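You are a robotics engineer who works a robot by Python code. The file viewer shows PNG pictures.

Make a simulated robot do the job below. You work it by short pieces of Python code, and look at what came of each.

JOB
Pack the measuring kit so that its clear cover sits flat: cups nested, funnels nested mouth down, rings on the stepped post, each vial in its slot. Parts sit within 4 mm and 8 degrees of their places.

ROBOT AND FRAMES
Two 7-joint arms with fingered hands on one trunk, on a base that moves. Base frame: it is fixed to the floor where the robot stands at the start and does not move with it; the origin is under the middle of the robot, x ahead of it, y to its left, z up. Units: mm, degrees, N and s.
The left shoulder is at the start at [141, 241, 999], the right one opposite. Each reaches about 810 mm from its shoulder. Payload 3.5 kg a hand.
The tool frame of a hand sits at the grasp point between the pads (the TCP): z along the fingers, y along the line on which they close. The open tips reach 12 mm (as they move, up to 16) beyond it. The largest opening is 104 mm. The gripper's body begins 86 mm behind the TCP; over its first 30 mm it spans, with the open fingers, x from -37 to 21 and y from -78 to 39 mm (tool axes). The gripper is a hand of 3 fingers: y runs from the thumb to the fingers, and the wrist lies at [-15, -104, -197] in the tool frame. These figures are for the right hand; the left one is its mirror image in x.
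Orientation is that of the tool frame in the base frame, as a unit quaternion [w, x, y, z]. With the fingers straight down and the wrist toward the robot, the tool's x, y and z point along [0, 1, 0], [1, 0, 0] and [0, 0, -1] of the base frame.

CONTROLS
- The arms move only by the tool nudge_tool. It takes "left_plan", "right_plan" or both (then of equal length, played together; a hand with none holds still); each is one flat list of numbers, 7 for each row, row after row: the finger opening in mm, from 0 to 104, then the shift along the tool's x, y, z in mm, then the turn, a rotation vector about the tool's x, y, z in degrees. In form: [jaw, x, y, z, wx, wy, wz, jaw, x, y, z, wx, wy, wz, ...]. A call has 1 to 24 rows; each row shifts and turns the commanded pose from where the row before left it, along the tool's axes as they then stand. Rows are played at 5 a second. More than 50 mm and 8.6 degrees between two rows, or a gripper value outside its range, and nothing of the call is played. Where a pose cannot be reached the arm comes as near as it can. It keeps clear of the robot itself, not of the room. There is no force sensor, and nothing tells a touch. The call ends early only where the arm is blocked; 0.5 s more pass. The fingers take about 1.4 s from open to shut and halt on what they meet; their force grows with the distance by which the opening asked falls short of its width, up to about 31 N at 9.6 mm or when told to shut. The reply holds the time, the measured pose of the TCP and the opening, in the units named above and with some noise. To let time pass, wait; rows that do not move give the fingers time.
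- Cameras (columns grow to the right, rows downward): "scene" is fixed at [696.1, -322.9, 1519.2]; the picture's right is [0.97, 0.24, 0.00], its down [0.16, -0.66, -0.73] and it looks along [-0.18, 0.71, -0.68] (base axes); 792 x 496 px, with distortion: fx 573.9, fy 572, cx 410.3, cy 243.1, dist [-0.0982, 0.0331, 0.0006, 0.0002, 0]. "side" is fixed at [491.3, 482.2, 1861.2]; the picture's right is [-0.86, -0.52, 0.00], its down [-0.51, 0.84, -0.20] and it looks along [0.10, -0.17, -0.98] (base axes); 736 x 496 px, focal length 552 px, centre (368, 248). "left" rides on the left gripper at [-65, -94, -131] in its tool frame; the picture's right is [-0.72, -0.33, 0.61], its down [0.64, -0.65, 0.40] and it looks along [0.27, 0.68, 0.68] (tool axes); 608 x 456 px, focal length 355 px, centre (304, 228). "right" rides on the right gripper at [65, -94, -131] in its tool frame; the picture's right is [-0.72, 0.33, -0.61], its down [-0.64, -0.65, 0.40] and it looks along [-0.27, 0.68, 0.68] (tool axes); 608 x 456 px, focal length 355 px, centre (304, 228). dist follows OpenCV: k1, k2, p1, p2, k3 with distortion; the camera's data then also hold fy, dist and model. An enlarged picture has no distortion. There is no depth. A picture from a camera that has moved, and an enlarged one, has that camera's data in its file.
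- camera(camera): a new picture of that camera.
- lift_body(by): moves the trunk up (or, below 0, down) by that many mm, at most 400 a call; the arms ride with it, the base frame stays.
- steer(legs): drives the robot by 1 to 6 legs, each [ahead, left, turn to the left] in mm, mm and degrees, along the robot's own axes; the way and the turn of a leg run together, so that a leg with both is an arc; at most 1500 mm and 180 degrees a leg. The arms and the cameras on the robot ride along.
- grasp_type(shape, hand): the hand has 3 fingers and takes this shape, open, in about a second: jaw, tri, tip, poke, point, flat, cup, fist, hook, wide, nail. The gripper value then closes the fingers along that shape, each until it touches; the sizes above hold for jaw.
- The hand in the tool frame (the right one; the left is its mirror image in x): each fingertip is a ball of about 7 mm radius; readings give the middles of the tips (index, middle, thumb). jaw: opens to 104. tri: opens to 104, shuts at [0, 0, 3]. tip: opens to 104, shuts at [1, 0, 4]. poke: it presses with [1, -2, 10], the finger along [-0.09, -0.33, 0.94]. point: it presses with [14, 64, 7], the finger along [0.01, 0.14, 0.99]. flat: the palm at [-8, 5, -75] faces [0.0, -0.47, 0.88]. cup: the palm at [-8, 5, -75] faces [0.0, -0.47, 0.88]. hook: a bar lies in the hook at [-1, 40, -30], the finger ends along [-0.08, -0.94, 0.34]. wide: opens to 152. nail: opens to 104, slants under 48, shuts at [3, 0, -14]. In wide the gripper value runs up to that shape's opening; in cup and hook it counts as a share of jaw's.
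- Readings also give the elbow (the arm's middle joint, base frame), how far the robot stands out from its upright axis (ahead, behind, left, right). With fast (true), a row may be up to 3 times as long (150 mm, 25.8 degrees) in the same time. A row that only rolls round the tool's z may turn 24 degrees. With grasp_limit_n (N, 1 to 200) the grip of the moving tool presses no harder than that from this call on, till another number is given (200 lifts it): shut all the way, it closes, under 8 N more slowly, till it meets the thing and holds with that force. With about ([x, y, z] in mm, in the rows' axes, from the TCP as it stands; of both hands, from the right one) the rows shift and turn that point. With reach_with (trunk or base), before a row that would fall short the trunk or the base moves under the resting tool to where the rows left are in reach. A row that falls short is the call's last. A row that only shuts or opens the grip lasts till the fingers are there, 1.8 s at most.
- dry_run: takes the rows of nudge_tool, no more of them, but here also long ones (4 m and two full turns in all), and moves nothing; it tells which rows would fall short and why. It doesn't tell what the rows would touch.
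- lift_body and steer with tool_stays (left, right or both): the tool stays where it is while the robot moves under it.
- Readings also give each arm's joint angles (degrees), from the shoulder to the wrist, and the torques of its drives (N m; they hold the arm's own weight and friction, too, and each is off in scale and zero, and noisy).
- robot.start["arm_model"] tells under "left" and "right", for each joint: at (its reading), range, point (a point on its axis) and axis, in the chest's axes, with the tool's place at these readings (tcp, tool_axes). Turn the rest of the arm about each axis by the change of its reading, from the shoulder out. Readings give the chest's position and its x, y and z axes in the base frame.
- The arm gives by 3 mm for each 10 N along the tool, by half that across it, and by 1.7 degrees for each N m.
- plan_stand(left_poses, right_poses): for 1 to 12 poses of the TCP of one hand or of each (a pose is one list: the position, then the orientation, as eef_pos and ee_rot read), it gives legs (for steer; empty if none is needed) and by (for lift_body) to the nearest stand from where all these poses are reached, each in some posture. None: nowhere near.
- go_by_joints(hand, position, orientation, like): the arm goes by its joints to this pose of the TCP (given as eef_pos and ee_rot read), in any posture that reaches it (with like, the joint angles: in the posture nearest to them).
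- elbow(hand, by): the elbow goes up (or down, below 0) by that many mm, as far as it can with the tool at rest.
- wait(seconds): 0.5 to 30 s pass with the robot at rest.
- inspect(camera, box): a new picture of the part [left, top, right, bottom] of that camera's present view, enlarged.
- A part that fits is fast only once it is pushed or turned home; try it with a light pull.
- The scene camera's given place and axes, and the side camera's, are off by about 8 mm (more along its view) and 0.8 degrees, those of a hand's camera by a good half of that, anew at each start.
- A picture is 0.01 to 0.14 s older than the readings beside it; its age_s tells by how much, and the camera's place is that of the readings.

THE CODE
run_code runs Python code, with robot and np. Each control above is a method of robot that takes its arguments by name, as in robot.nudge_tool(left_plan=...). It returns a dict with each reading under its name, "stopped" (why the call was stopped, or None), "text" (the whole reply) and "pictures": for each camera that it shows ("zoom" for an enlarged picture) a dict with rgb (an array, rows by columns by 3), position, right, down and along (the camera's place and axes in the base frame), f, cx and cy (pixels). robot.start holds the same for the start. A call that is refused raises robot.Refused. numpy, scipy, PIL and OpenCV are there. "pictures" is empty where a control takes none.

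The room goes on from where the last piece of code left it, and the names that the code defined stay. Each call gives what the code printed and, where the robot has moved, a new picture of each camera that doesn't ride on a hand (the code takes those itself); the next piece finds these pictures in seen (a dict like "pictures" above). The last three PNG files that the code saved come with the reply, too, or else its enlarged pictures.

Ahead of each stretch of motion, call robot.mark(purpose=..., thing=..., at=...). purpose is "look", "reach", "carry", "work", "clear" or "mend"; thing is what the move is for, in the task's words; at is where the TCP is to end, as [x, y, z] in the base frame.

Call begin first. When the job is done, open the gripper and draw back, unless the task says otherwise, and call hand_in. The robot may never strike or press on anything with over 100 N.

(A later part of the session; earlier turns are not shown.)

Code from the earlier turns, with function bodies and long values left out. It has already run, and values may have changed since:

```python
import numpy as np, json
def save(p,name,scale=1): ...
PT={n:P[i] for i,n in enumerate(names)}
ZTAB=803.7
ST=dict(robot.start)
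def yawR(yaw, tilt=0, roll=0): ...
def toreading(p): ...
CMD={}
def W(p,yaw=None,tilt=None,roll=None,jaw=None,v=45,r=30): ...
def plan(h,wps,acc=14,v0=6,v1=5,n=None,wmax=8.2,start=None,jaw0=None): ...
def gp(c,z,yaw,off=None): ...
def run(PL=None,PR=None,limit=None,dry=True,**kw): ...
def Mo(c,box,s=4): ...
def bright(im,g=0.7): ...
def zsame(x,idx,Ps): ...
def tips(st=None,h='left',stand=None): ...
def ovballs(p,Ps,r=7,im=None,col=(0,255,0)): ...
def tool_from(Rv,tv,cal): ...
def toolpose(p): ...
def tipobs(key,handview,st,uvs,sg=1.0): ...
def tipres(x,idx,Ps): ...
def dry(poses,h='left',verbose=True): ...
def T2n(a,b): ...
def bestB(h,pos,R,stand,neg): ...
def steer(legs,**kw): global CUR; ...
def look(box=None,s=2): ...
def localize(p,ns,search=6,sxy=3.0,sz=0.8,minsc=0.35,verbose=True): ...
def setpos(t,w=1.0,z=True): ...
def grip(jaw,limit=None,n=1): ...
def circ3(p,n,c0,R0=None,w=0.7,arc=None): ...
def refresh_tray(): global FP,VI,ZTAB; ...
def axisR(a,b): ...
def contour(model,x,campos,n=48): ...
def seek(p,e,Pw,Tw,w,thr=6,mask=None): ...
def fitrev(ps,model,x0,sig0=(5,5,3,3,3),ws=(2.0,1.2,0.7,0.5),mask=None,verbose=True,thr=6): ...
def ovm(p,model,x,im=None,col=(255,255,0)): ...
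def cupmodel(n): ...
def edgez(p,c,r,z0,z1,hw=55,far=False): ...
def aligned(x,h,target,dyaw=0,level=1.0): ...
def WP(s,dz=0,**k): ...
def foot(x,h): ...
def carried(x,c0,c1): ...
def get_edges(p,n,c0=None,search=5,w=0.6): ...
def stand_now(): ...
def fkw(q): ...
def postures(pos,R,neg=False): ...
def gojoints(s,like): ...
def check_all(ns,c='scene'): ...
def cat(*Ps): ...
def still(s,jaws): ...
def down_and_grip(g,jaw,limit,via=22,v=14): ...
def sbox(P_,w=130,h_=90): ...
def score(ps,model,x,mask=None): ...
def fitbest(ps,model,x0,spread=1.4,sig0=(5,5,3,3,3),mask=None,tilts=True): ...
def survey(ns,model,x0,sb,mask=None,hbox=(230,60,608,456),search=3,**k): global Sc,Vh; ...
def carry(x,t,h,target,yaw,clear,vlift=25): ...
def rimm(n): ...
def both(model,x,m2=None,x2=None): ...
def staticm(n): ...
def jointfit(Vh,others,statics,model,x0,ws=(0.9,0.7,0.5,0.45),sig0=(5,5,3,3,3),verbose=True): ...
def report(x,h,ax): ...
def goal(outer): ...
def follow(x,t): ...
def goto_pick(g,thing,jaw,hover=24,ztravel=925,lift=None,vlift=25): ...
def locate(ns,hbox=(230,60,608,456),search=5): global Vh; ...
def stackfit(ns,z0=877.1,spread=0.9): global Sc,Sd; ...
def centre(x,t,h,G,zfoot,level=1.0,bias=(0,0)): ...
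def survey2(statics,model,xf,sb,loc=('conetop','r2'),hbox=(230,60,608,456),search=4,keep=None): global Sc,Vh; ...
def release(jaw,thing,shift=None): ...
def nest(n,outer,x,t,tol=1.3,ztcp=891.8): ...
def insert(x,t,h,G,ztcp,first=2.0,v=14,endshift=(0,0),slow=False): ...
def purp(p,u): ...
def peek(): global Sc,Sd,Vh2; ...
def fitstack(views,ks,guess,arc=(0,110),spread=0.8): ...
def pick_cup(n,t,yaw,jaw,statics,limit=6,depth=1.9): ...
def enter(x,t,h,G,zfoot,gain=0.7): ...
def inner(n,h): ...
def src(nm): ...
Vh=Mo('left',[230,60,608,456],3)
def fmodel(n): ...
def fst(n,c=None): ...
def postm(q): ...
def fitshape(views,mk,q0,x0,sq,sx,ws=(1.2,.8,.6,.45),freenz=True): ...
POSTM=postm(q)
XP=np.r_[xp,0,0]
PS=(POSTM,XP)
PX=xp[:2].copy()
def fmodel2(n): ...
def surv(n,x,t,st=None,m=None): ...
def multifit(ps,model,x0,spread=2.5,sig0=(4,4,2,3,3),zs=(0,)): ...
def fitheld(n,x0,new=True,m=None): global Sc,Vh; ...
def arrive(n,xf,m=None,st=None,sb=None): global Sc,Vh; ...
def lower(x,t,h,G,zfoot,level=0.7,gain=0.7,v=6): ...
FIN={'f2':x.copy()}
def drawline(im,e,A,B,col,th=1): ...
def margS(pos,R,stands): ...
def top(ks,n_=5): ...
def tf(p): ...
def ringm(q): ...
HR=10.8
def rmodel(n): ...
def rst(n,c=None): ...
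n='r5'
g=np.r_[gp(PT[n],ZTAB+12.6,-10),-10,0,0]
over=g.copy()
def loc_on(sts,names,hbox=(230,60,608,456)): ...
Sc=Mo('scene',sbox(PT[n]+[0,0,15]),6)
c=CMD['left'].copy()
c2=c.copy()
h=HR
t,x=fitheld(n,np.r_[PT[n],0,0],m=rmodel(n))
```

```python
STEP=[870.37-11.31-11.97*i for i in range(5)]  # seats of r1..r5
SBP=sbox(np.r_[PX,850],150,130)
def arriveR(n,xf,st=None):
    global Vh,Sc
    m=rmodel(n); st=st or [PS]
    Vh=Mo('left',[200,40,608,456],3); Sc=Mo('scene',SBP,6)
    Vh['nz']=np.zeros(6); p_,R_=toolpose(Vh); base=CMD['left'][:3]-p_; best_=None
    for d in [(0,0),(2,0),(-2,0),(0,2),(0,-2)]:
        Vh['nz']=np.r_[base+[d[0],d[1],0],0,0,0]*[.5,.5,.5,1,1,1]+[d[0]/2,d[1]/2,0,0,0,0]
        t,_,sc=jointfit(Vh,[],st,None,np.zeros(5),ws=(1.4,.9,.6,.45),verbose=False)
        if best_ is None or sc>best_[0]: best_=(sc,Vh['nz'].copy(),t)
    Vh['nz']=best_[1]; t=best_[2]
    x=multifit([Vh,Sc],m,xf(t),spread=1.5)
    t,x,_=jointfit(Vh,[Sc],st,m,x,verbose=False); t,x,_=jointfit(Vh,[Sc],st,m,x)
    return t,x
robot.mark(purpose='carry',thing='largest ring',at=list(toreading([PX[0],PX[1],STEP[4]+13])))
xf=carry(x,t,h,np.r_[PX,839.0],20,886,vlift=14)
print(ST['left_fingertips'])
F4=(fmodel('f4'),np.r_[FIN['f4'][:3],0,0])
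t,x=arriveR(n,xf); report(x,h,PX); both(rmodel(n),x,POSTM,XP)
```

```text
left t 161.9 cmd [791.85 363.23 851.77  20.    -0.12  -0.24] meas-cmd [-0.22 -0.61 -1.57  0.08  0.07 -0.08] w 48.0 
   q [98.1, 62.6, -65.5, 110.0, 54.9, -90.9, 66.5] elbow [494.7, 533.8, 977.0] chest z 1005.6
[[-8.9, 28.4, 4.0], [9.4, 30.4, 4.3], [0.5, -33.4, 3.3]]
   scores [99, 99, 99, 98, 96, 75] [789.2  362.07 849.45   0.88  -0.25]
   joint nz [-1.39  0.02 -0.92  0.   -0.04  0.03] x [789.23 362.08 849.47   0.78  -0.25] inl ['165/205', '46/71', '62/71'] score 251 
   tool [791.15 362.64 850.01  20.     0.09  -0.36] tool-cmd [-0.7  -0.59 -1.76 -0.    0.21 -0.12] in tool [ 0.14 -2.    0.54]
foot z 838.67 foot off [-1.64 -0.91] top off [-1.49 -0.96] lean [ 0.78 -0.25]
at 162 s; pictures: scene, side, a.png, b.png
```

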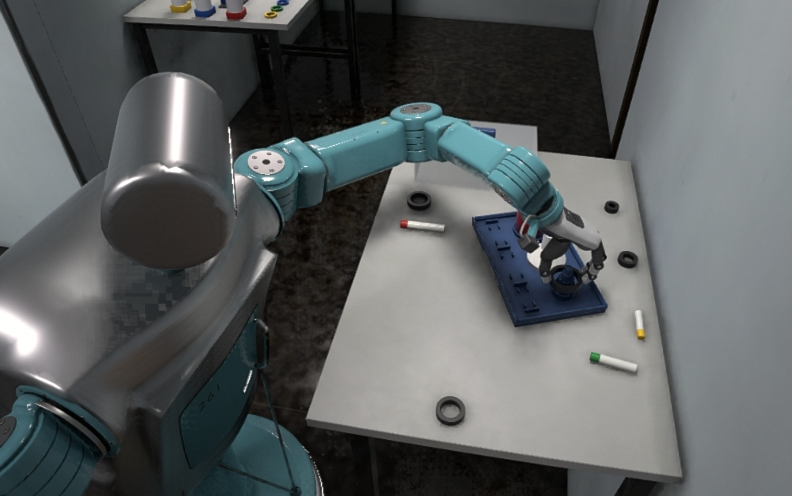

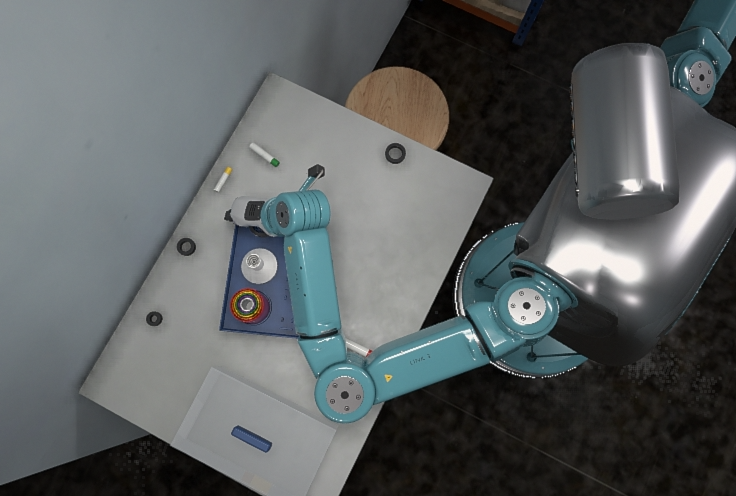

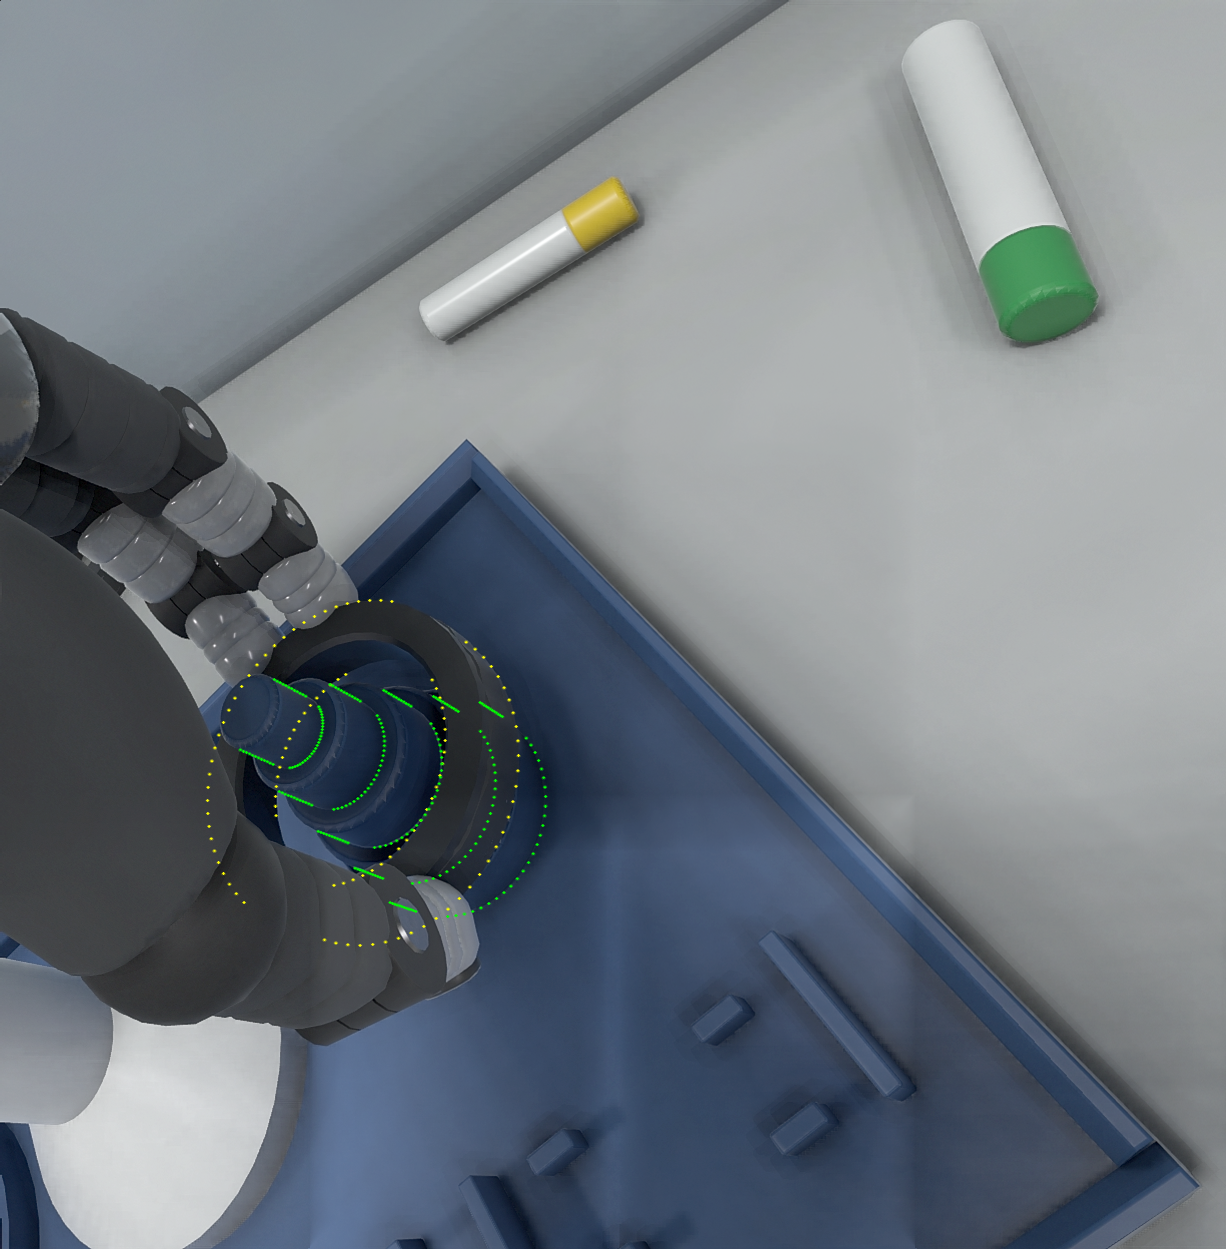

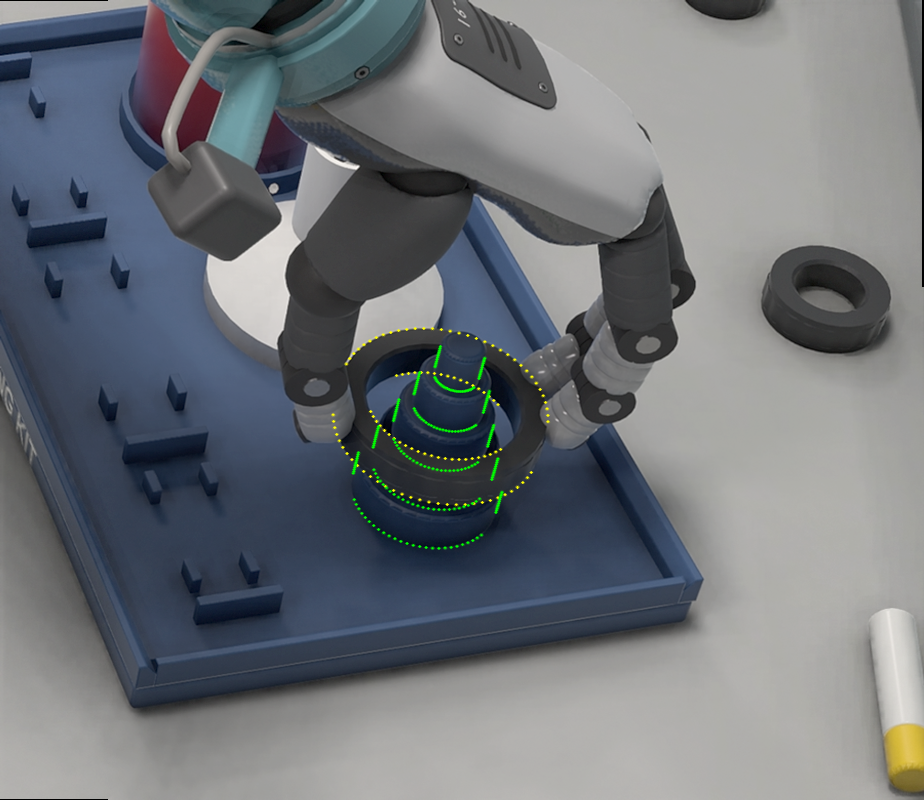

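```python
VB=Vh
lower(x,t,h,PX,825.5,level=0.6,gain=1.0,v=5)
t,x=arriveR(n,follow(x,t)); report(x,h,PX); both(rmodel(n),x,POSTM,XP)
```

```text
left t 163.1 cmd [792.7  363.58 836.86  20.     0.26  -0.54] meas-cmd [-0.37  1.24  0.14  0.08 -0.32  0.22] w 48.0 
   q [96.5, 63.0, -65.9, 110.0, 53.8, -89.2, 66.9] elbow [494.9, 532.7, 969.9] chest z 1005.6
   scores [92, 91, 88, 88, 79, 77] [790.45 363.55 837.63   0.47  -0.43]
   joint nz [ 0.64 -0.05  0.03 -0.01 -0.04  0.02] x [790.48 363.68 837.51   0.72  -0.35] inl ['162/205', '45/71', '58/71'] score 244 
   tool [792.39 364.25 838.1   19.95   0.09  -0.25] tool-cmd [-0.31  0.67  1.24 -0.05 -0.17  0.29] in tool [ 0.11 -1.99  0.58]
foot z 826.71 foot off [-0.38  0.71] top off [-0.24  0.64] lean [ 0.72 -0.35]
at 163 s; pictures: scene, side, a.png, b.png
```

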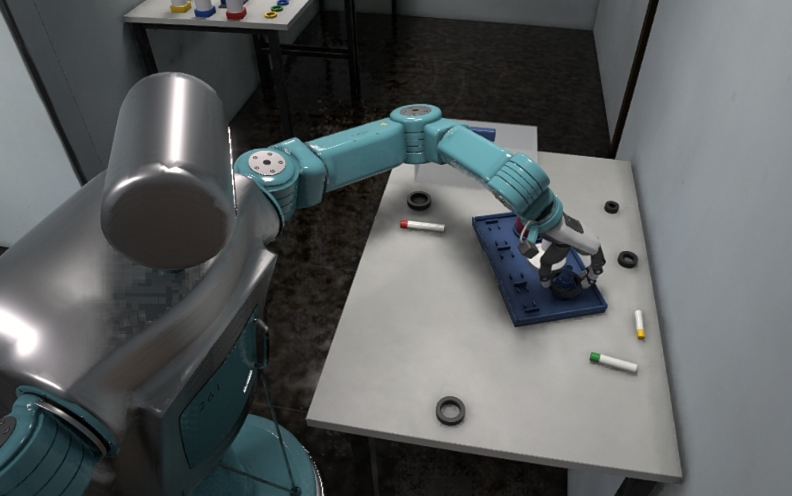

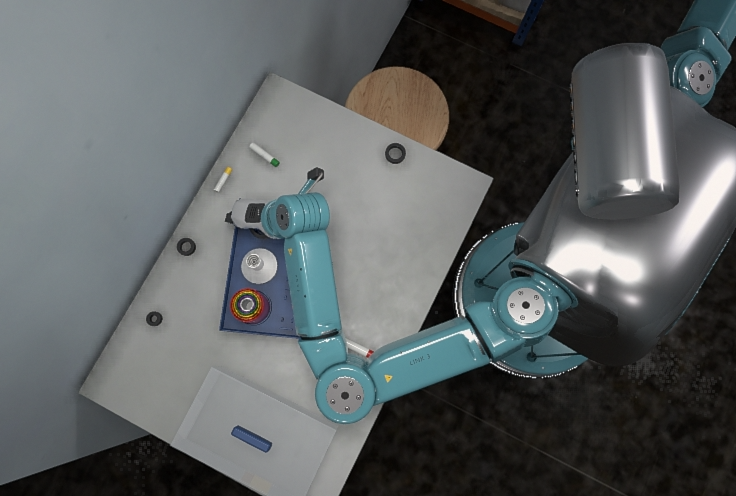

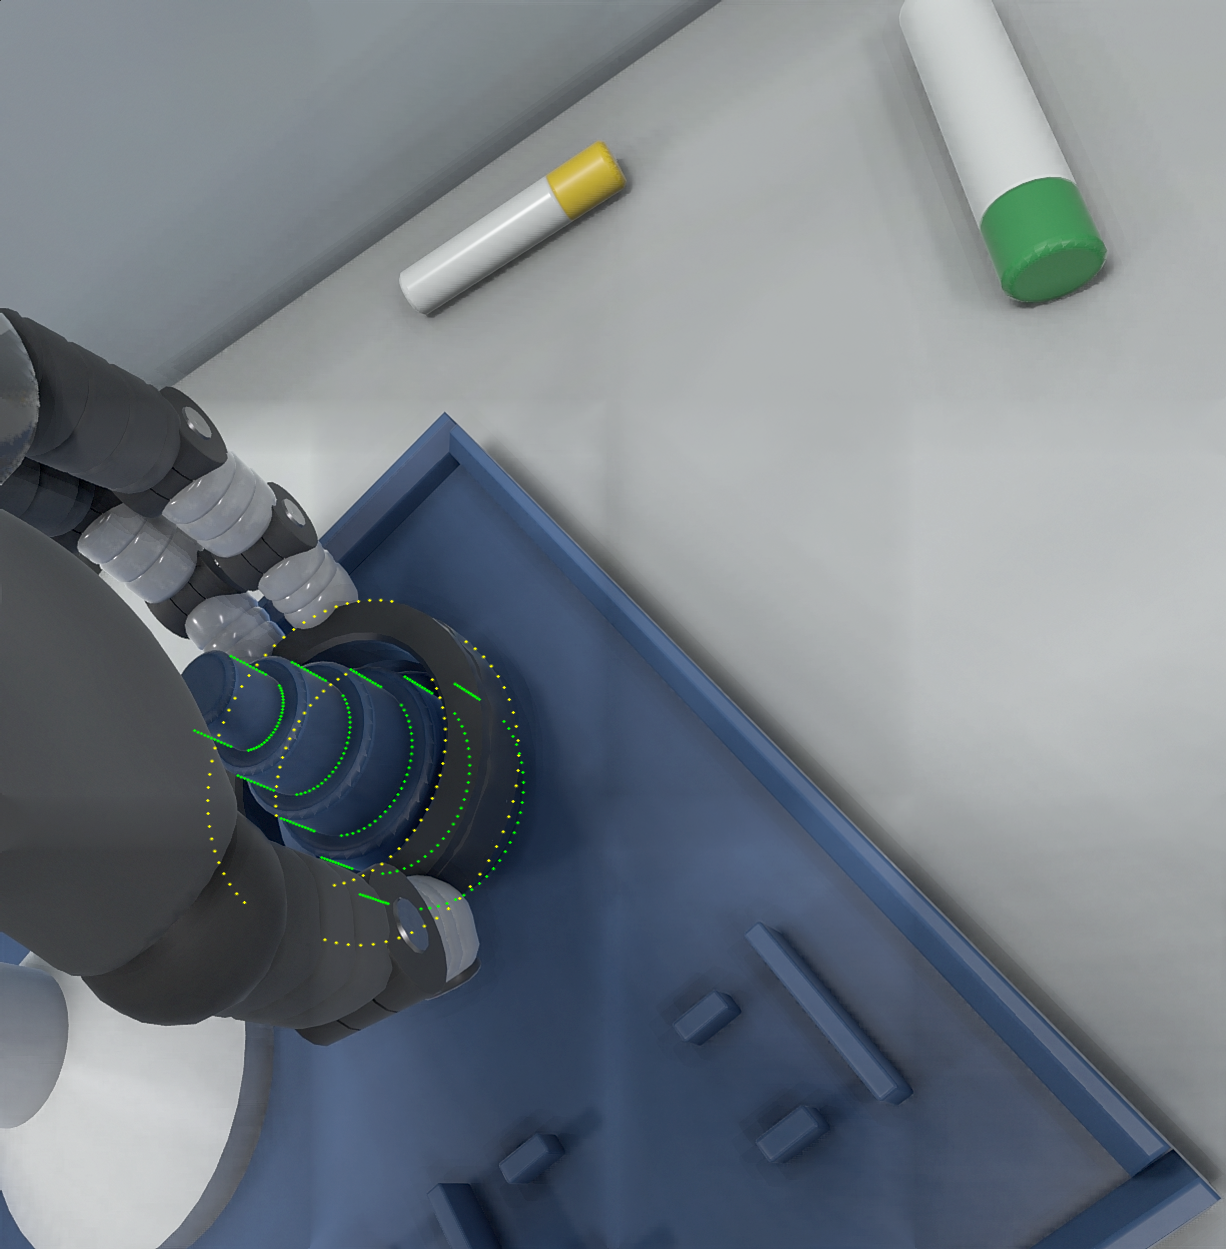

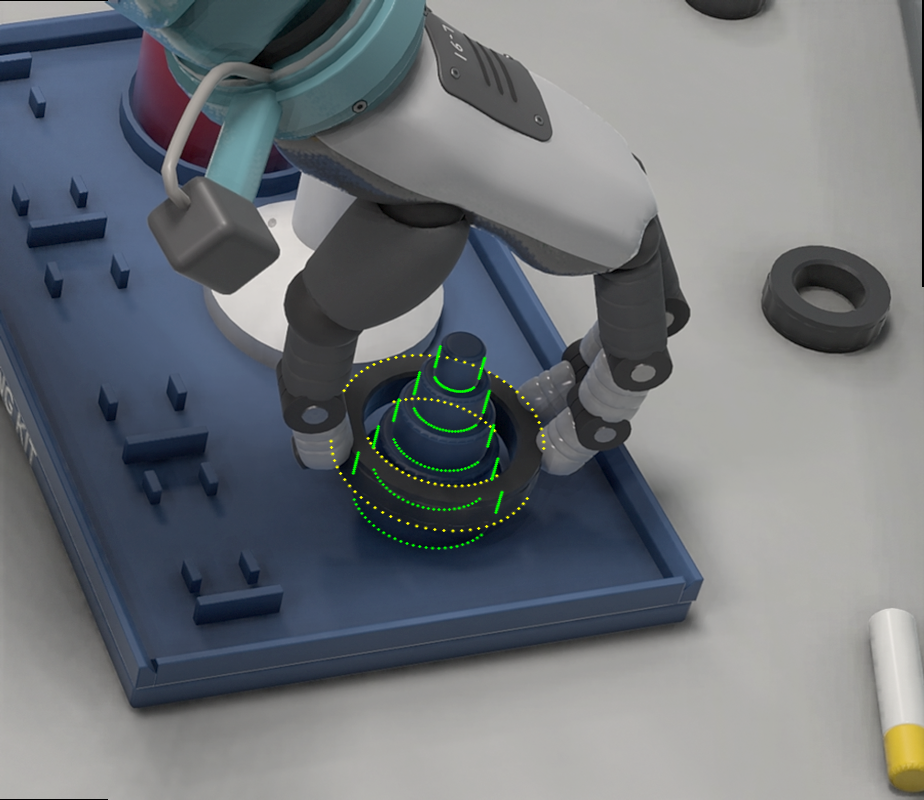

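```python
lower(x,t,h,PX,812.2,level=0.3,gain=0.8,v=4)
print(ST['left_fingertips'])
t,x=arriveR(n,follow(x,t)); report(x,h,PX); both(rmodel(n),x,POSTM,XP)
```

```text
left t 164.4 cmd [792.64 363.71 823.59  20.     0.43  -0.71] meas-cmd [ 1.48 -0.69 -0.19  0.08 -0.03 -0.26] w 48.0 
   q [94.3, 63.4, -66.4, 110.5, 52.0, -86.9, 68.3] elbow [490.6, 536.7, 965.1] chest z 1005.6
[[-8.9, 28.4, 4.0], [9.4, 30.4, 4.3], [0.5, -33.4, 3.3]]
   scores [86, 83, 83, 82, 78, 74] [791.42 361.32 823.92  -0.36  -0.26]
   joint nz [-0.47 -0.72 -0.03 -0.05 -0.02  0.05] x [791.5  361.38 823.98  -0.85  -0.65] inl ['151/205', '47/71', '50/71'] score 226 
   tool [793.26 362.86 823.62  20.03   0.64  -0.92] tool-cmd [ 0.61 -0.84  0.02  0.03  0.21 -0.2 ] in tool [-0.8  -2.16 -0.38]
foot z 813.18 foot off [ 0.94 -1.54] top off [ 0.78 -1.66] lean [-0.85 -0.65]
at 164 s; pictures: scene, side, a.png, b.png
```

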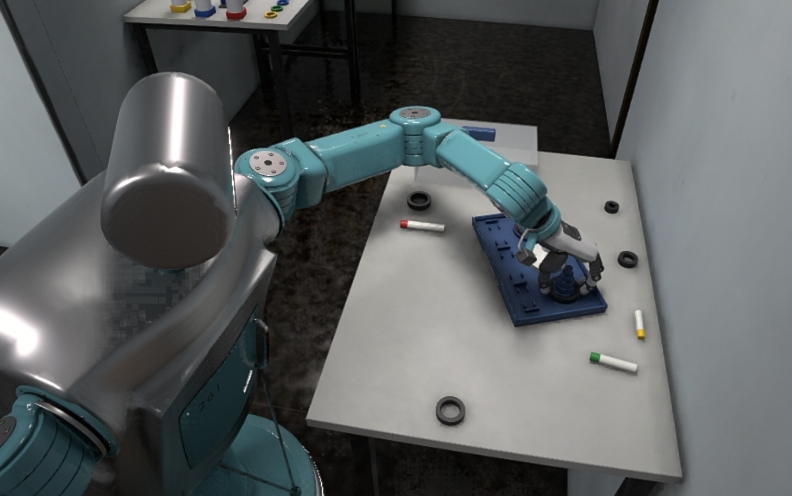

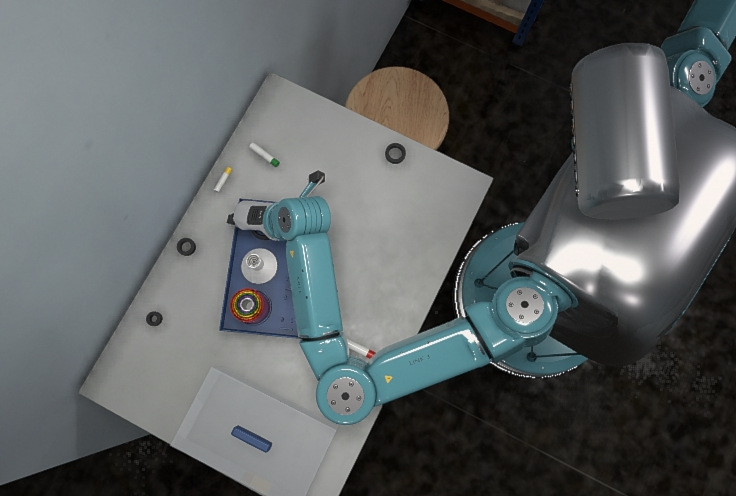

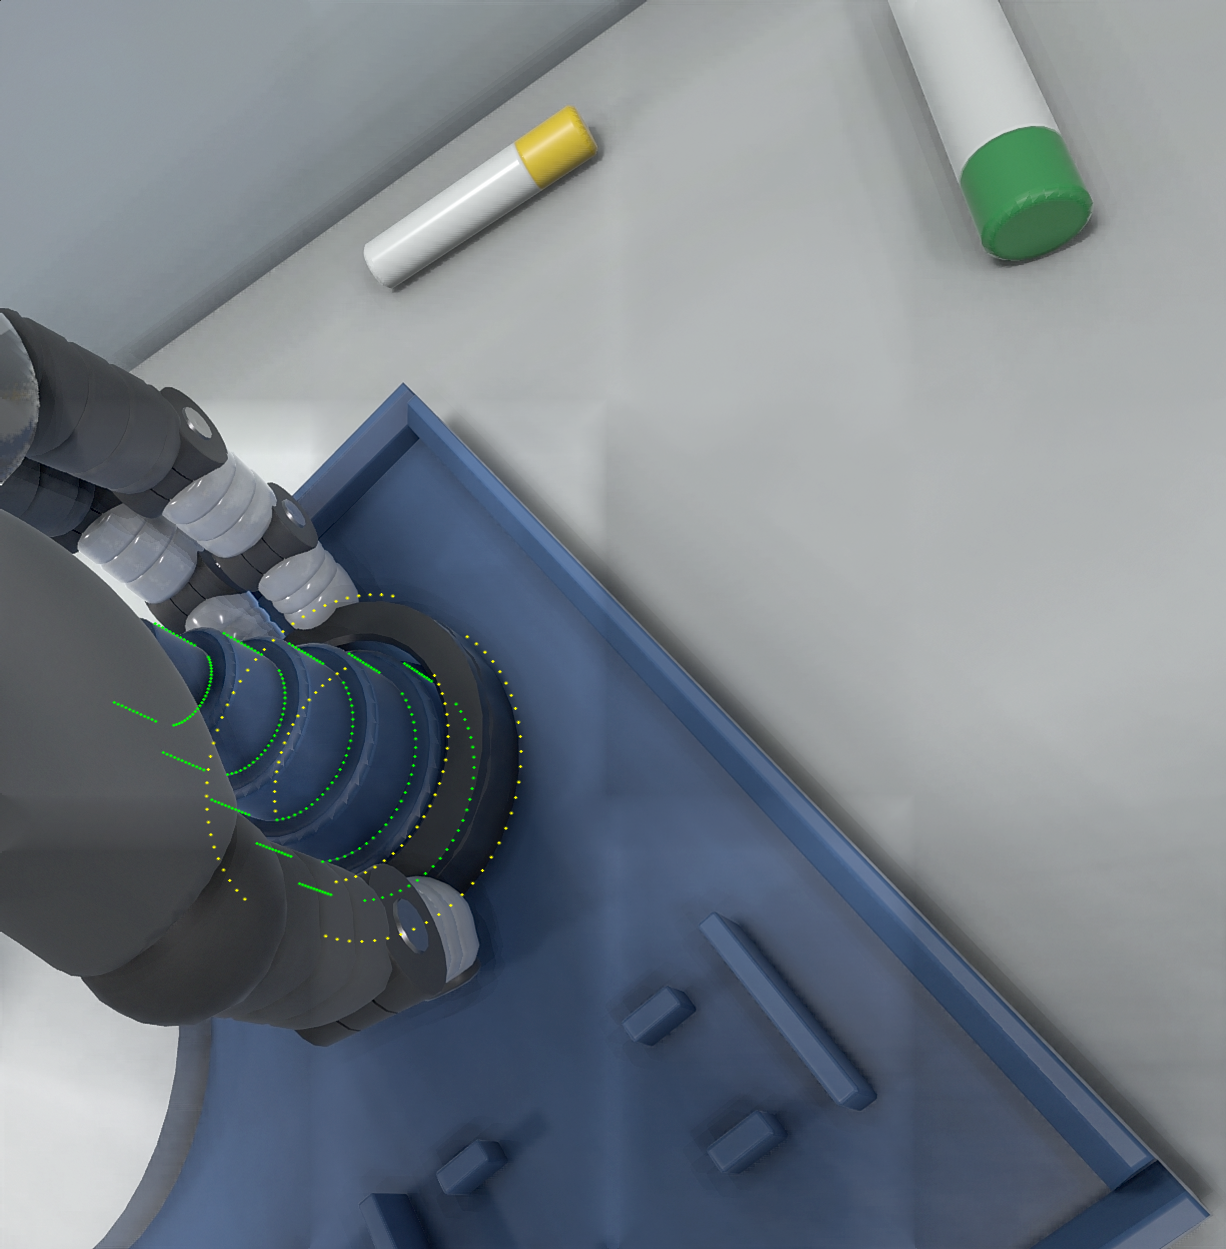

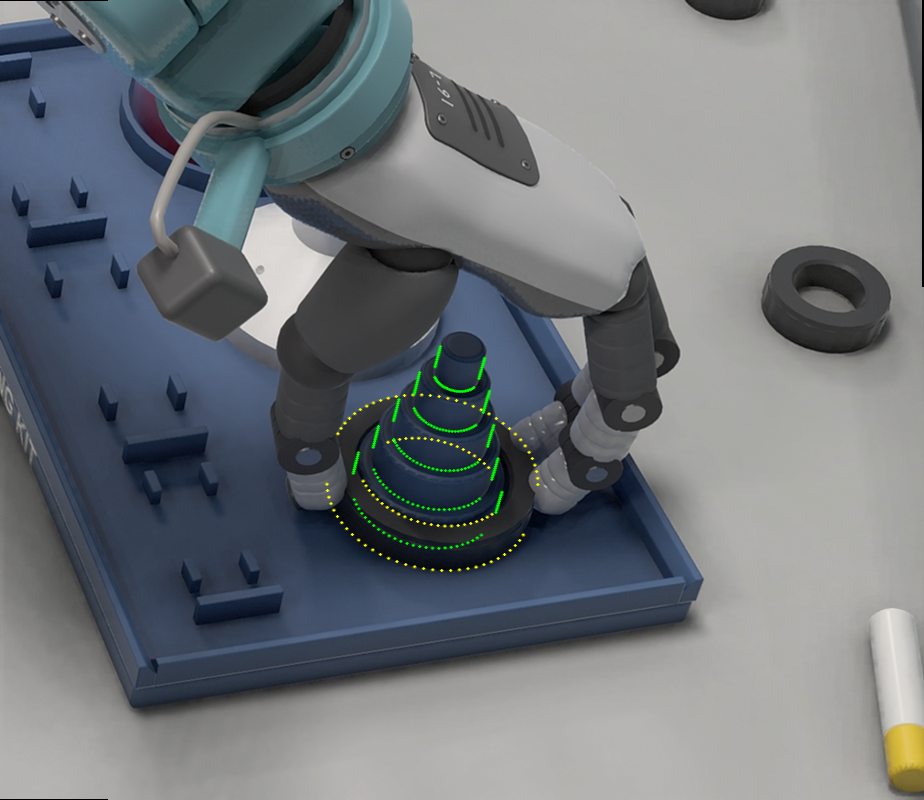

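```python
check_all(['r4','r3','r2','r1'])
release(62,'largest ring')
S_=Mo('scene',SBP,6); x=multifit([S_],rmodel(n),np.r_[PX,STEP[4]+HR,0,0],spread=.7,sig0=(1,1,.5,1,1)); report(x,h,PX); FIN[n]=x.copy(); save(ovm(S_,rmodel(n),x),'b.png')
CMD['left'][:3]=t[:3]
n='r4'; GO=np.array([0.1,-1.5,0]); g=np.r_[gp(PT[n],ZTAB+11.8,-30),-30,0,0]
for yw in(-45,-30,-15,0): print(yw,margS(g[:3],yawR(yw),[(150.4,64.3,-5)]))
```

```text
r4:0.0(0.39) r3:0.2(0.85) r2:0.2(0.68) r1:0.0(0.75)
left t 165.6 cmd [792.64 363.71 823.59  20.     0.43  -0.71] meas-cmd [ 1.48 -0.59 -0.29  0.08 -0.03 -0.26] w 61.2 
   q [94.3, 63.4, -66.4, 110.5, 52.0, -86.9, 68.2] elbow [490.6, 536.7, 965.1] chest z 1005.6
   scores [51, 51, 51, 51, 51, 51] [791.57 363.19 821.84  -0.11  -0.28]
foot z 811.04 foot off [0.87 0.21] top off [0.85 0.15] lean [-0.11 -0.28]
-45 (array([17.68]), array([[118.56, 129.32, -90.48, 114.81, 117.93, -76.47, -56.19]]))
-30 (array([12.98]), array([[118.85, 134.02, -90.03, 120.86, 111.35, -69.78, -40.77]]))
-15 (array([9.12]), array([[118.93, 137.88, -89.65, 127.21, 102.2 , -64.67, -22.83]]))
0 (array([6.58]), array([[118.56, 140.42, -89.36, 133.51,  90.75, -62.12,  -2.23]]))
at 166 s; pictures: scene, side, b.png
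```

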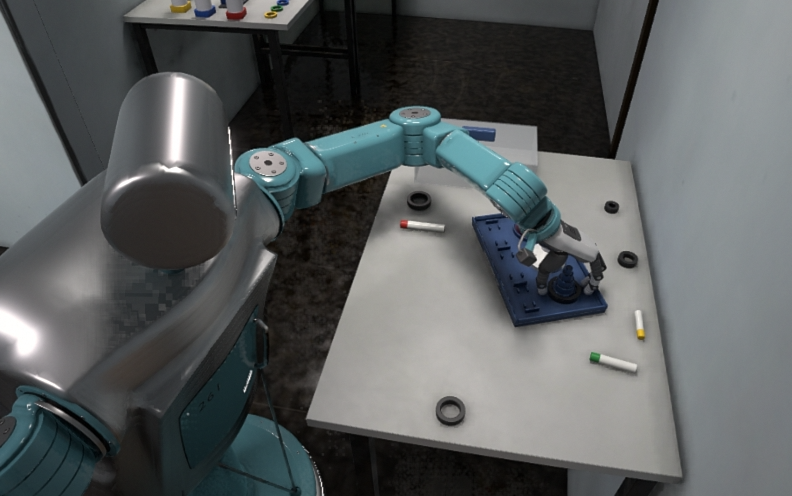

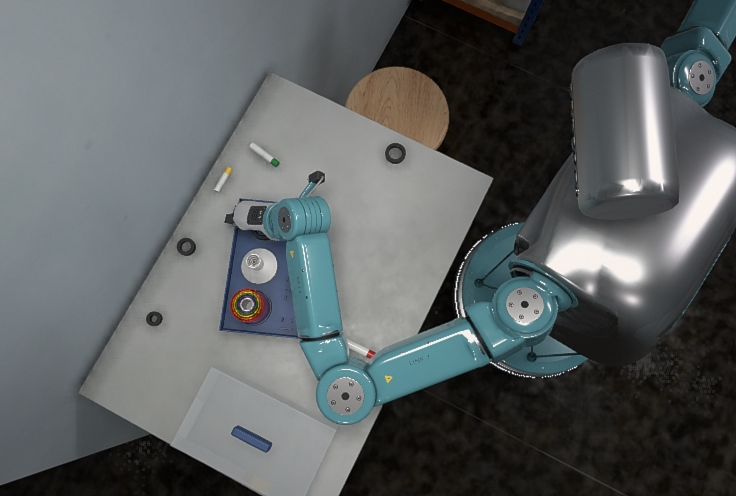

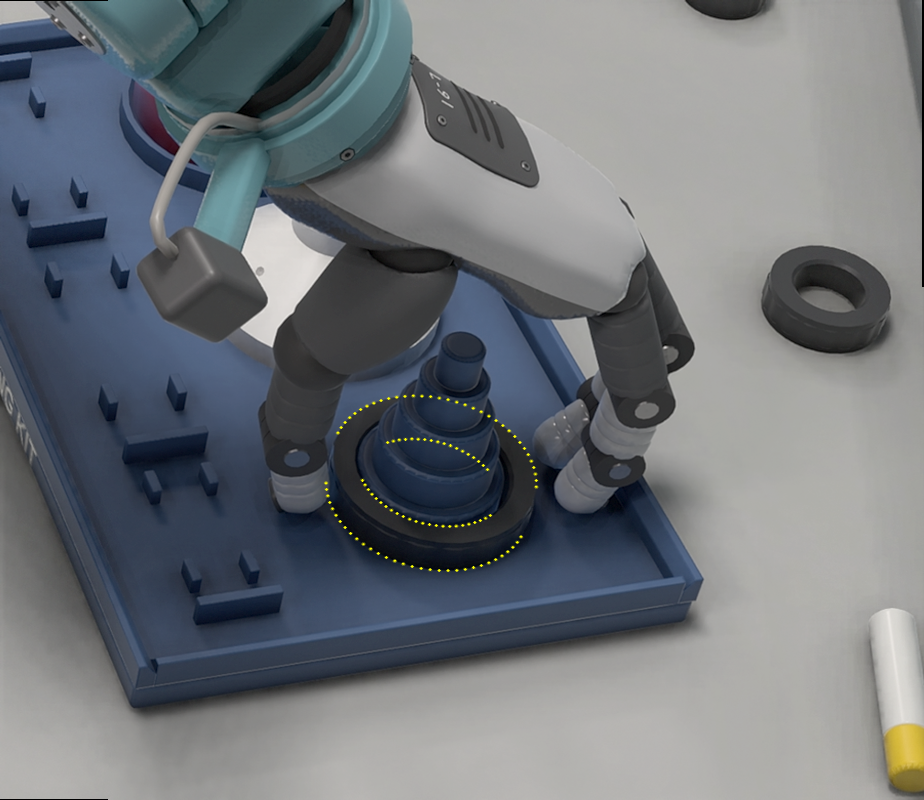

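```python
g=np.r_[gp(PT[n],ZTAB+11.8,-33),-33,0,0]
def reach(g,thing,jaw,hover,ztravel,zvert,yaw_mid=None,via=None,zover=None):
    robot.mark(purpose='reach',thing=thing,at=list(toreading(g[:3])))
    c=CMD['left'].copy(); up=c.copy(); up[2]=ztravel; up[4:]=0; over=g.copy(); over[2]=zover or ztravel
    wps=[WP(up,v=28,r=ztravel-zvert)]+([] if via is None else via)+[WP(over,jaw=jaw,v=45,r=28),WP(g,hover,v=16)]
    PL=plan('left',wps,v1=4); print(len(PL[1]),'rows')
    return run(PL)
reach(g,'second largest ring',64,20,908,886,zover=895)
t=loc_on([rst(n)],[n]); save(ovm(Vh,*rst(n)),'a.png')
```

```text
16 rows
left t 169.2 cmd [497.5  546.71 833.57 -33.     0.     0.  ] meas-cmd [ 0.33 -0.04 -2.37  0.26 -0.3   0.17] w 62.6 
   q [112.8, 133.5, -84.7, 120.1, 116.7, -69.8, -43.9] elbow [148.3, 546.9, 992.2] chest z 1005.9
   r4 [0.8 1.8] 0.65
   nz [-0.95 -1.83  0.19 -0.   -0.    0.  ] cost 0.7 tool [497.22 544.82 832.42 -32.88  -0.08   0.15] tool-cmd [-0.28 -1.9  -1.15  0.12 -0.08  0.15]
   joint nz [-1.51 -1.8   0.75 -0.   -0.02  0.01] x [0. 0. 0. 0. 0.] inl ['64/71'] score 61 
   tool [496.63 544.81 832.95 -32.88  -0.09   0.13] tool-cmd [-0.87 -1.9  -0.62  0.12 -0.09  0.13] in tool [-729.05 -120.    831.48]
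at 169 s; pictures: scene, side, a.png
```

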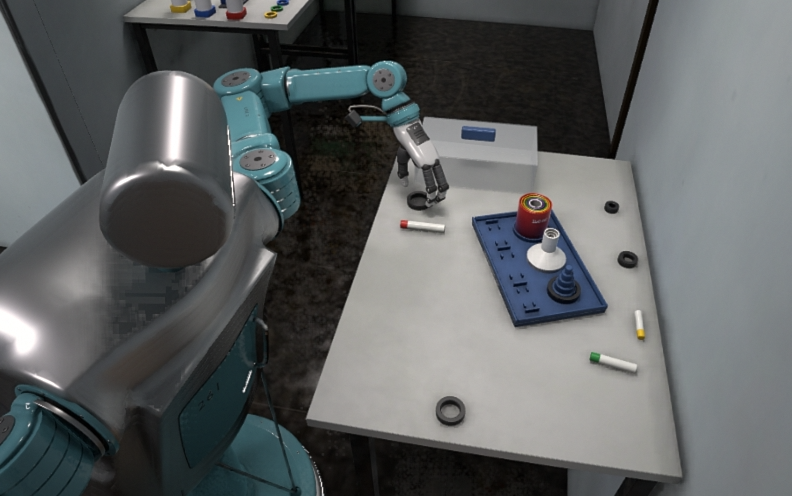

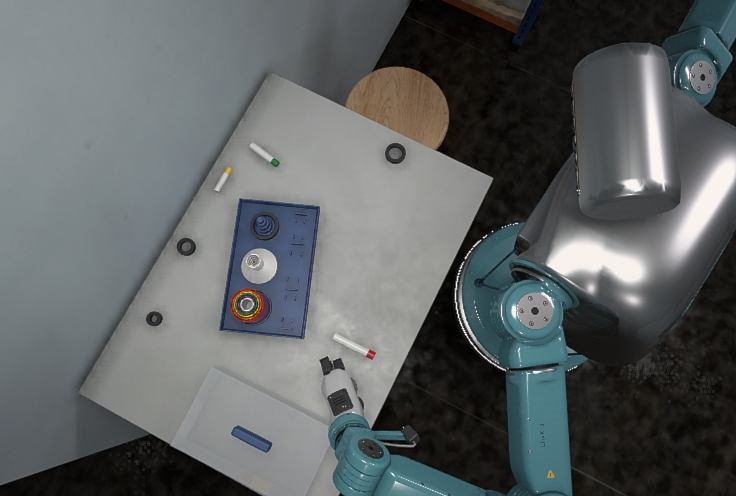

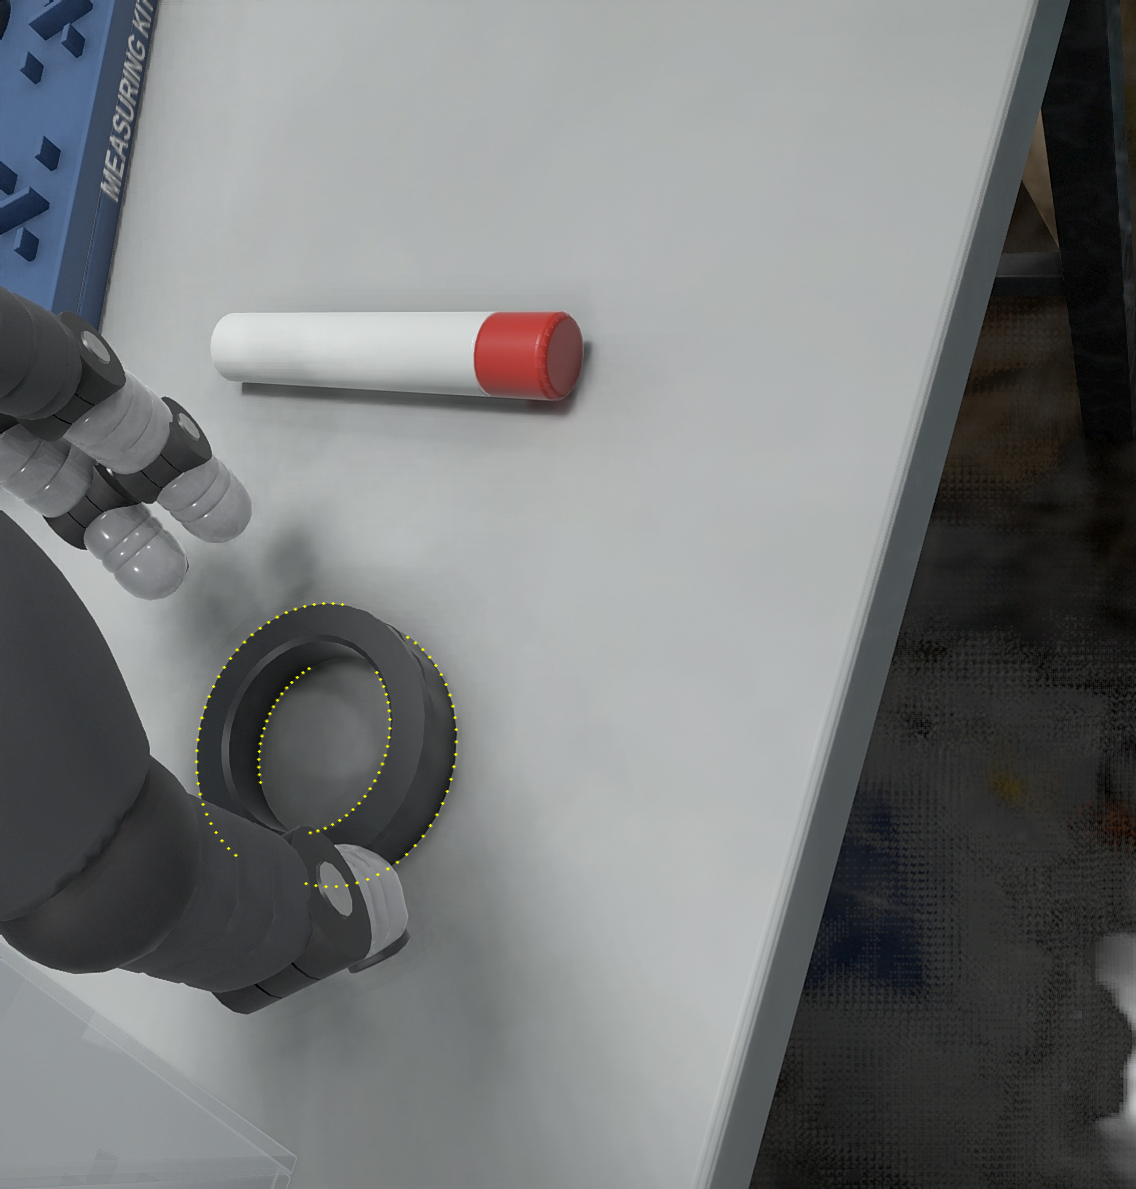

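```python
VC=Vh
TS=Mo('scene',[455,180,665,390],6); TD=Mo('side',[200,130,345,350],6)
def pickR(n,g,t,jaw,limit=6):
    CMD['left'][:3]=t[:3]
    PL=plan('left',[WP(g,jaw=jaw,v=7)],v0=5,v1=2)
    run(cat(PL,still(PL[0][-1],[jaw,0])),limit=limit)
    print(ST['left_fingertips'])
    t,x=fitheld(n,np.r_[PT[n],0,0],m=rmodel(n)); both(rmodel(n),x); return t,x
t,x=pickR(n,g,t,62)
```

```text
left t 171.6 cmd [497.5  546.71 813.57 -33.     0.     0.  ] meas-cmd [ 2.24  2.76 -0.77  0.26 -0.3   0.17] w 43.2 
   q [114.1, 133.4, -88.7, 119.8, 114.8, -67.9, -45.2] elbow [151.0, 545.5, 984.3] chest z 1003.7
[[-8.7, 28.3, 4.2], [9.9, 26.9, 3.7], [0.2, -29.9, 3.2]]
   scores [57, 56, 56, 41, 37, 35] [495.96 546.82 812.32  -0.37   0.41]
   scores [55, 55, 55, 55, 55, 55] [497.04 547.55 812.41  -0.03   0.13]
   joint nz [-1.03  0.05  0.19  0.01 -0.01 -0.  ] x [497.01 547.59 812.38  -0.07   0.13] inl ['60/71', '57/71'] score 110 
   tool [498.79 547.49 813.28 -32.94  -0.13   0.18] tool-cmd [ 1.29  0.77 -0.29  0.06 -0.13  0.18] in tool [-0.89 -1.55  0.9 ]
at 172 s; pictures: scene, side, a.png, b.png
```

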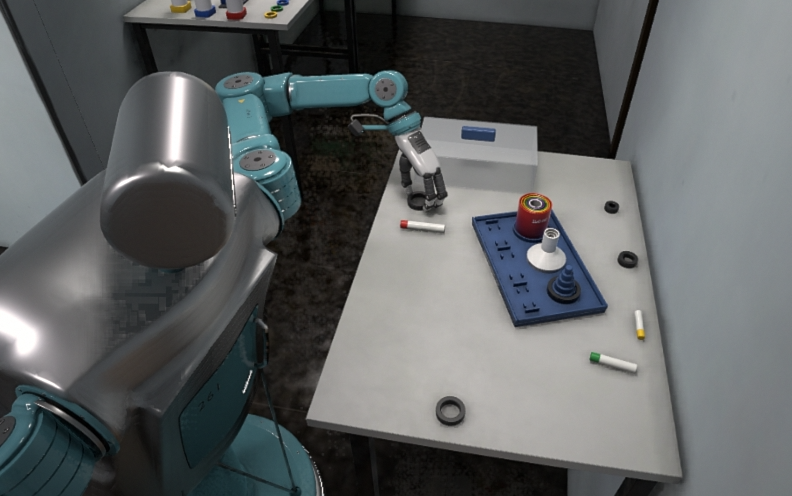

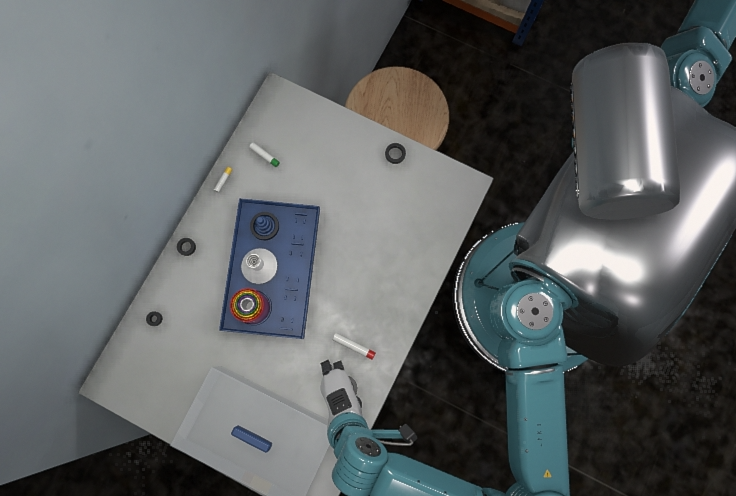

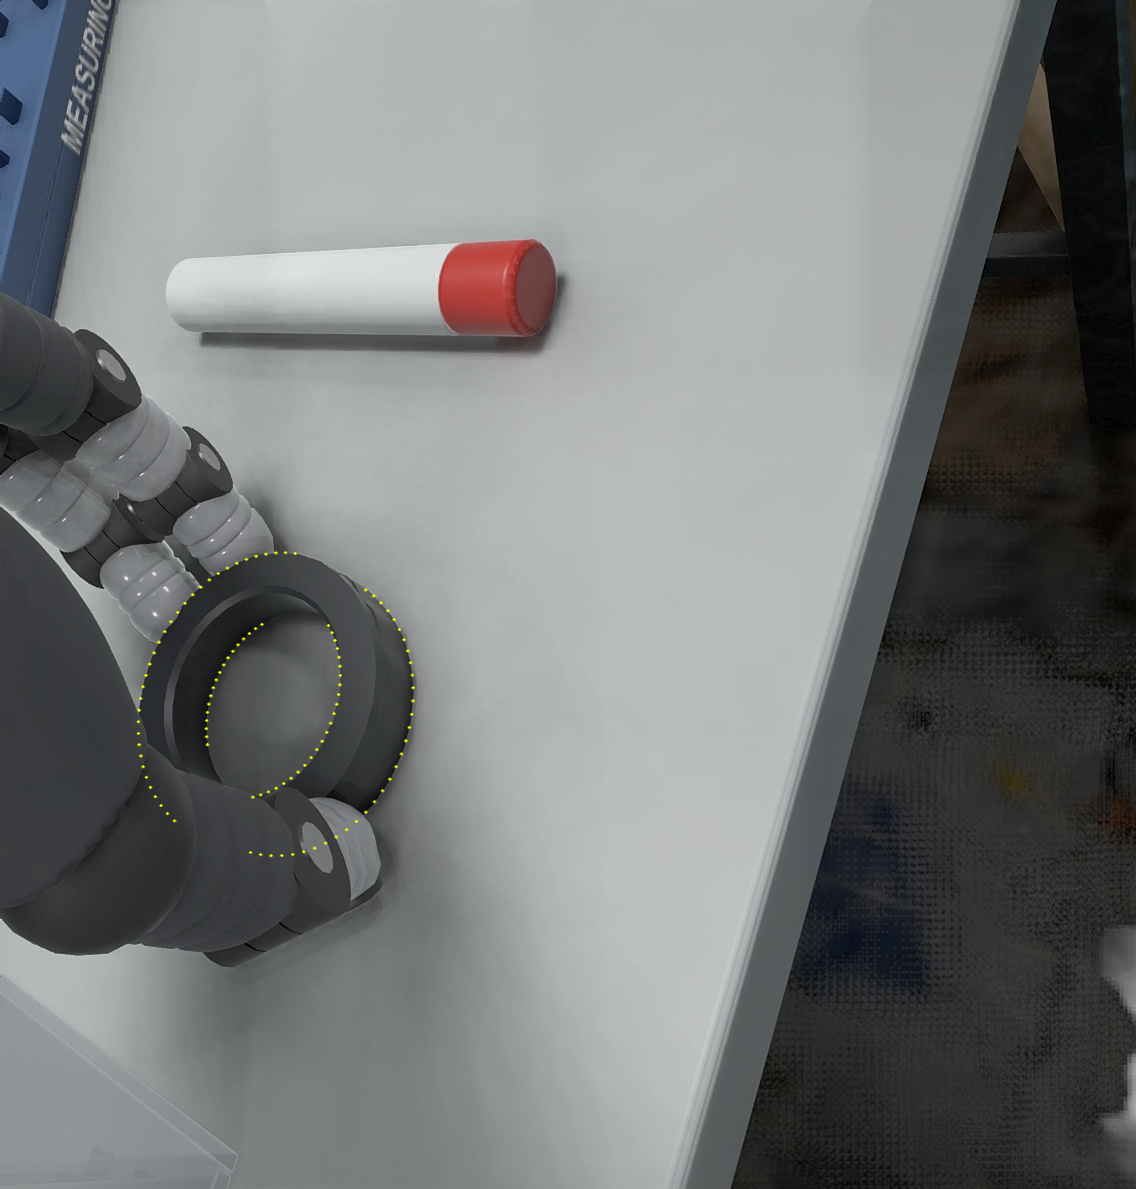

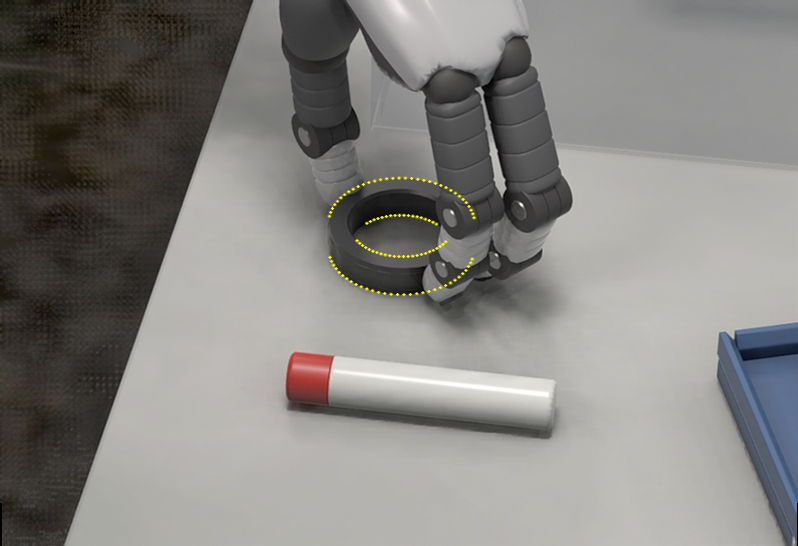

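```python
robot.mark(purpose='carry',thing='second largest ring',at=list(toreading([PX[0],PX[1],STEP[3]+12])))
xf=carry(x,t,h,np.r_[PX,851.0],20,892,vlift=16)
print(ST['left_fingertips'])
t,x=arriveR(n,xf); report(x,h,PX); both(rmodel(n),x,POSTM,XP)
```

```text
left t 175.4 cmd [791.88 364.4  862.7   20.    -0.13   0.07] meas-cmd [ 0.26  2.12 -0.2  -0.02  0.07  0.02] w 42.0 
   q [95.3, 61.6, -59.9, 109.0, 54.3, -93.7, 63.7] elbow [499.8, 529.4, 975.6] chest z 1006.5
[[-9.1, 26.9, 4.7], [9.9, 26.9, 3.7], [0.2, -29.9, 3.2]]
   scores [108, 107, 107, 107, 107, 106] [790.93 365.35 862.06  -0.1   -0.74]
   joint nz [-1.49  0.53 -0.1   0.01  0.02 -0.02] x [790.91 365.33 862.08  -0.19  -0.78] inl ['138/205', '54/71', '63/71'] score 239 
   tool [791.69 366.78 862.72  19.98  -0.01   0.02] tool-cmd [-0.19  2.38  0.02 -0.02  0.13 -0.05] in tool [-1.09 -1.23  0.63]
foot z 851.28 foot off [0.22 2.44] top off [0.19 2.29] lean [-0.19 -0.78]
at 175 s; pictures: scene, side, a.png, b.png
```

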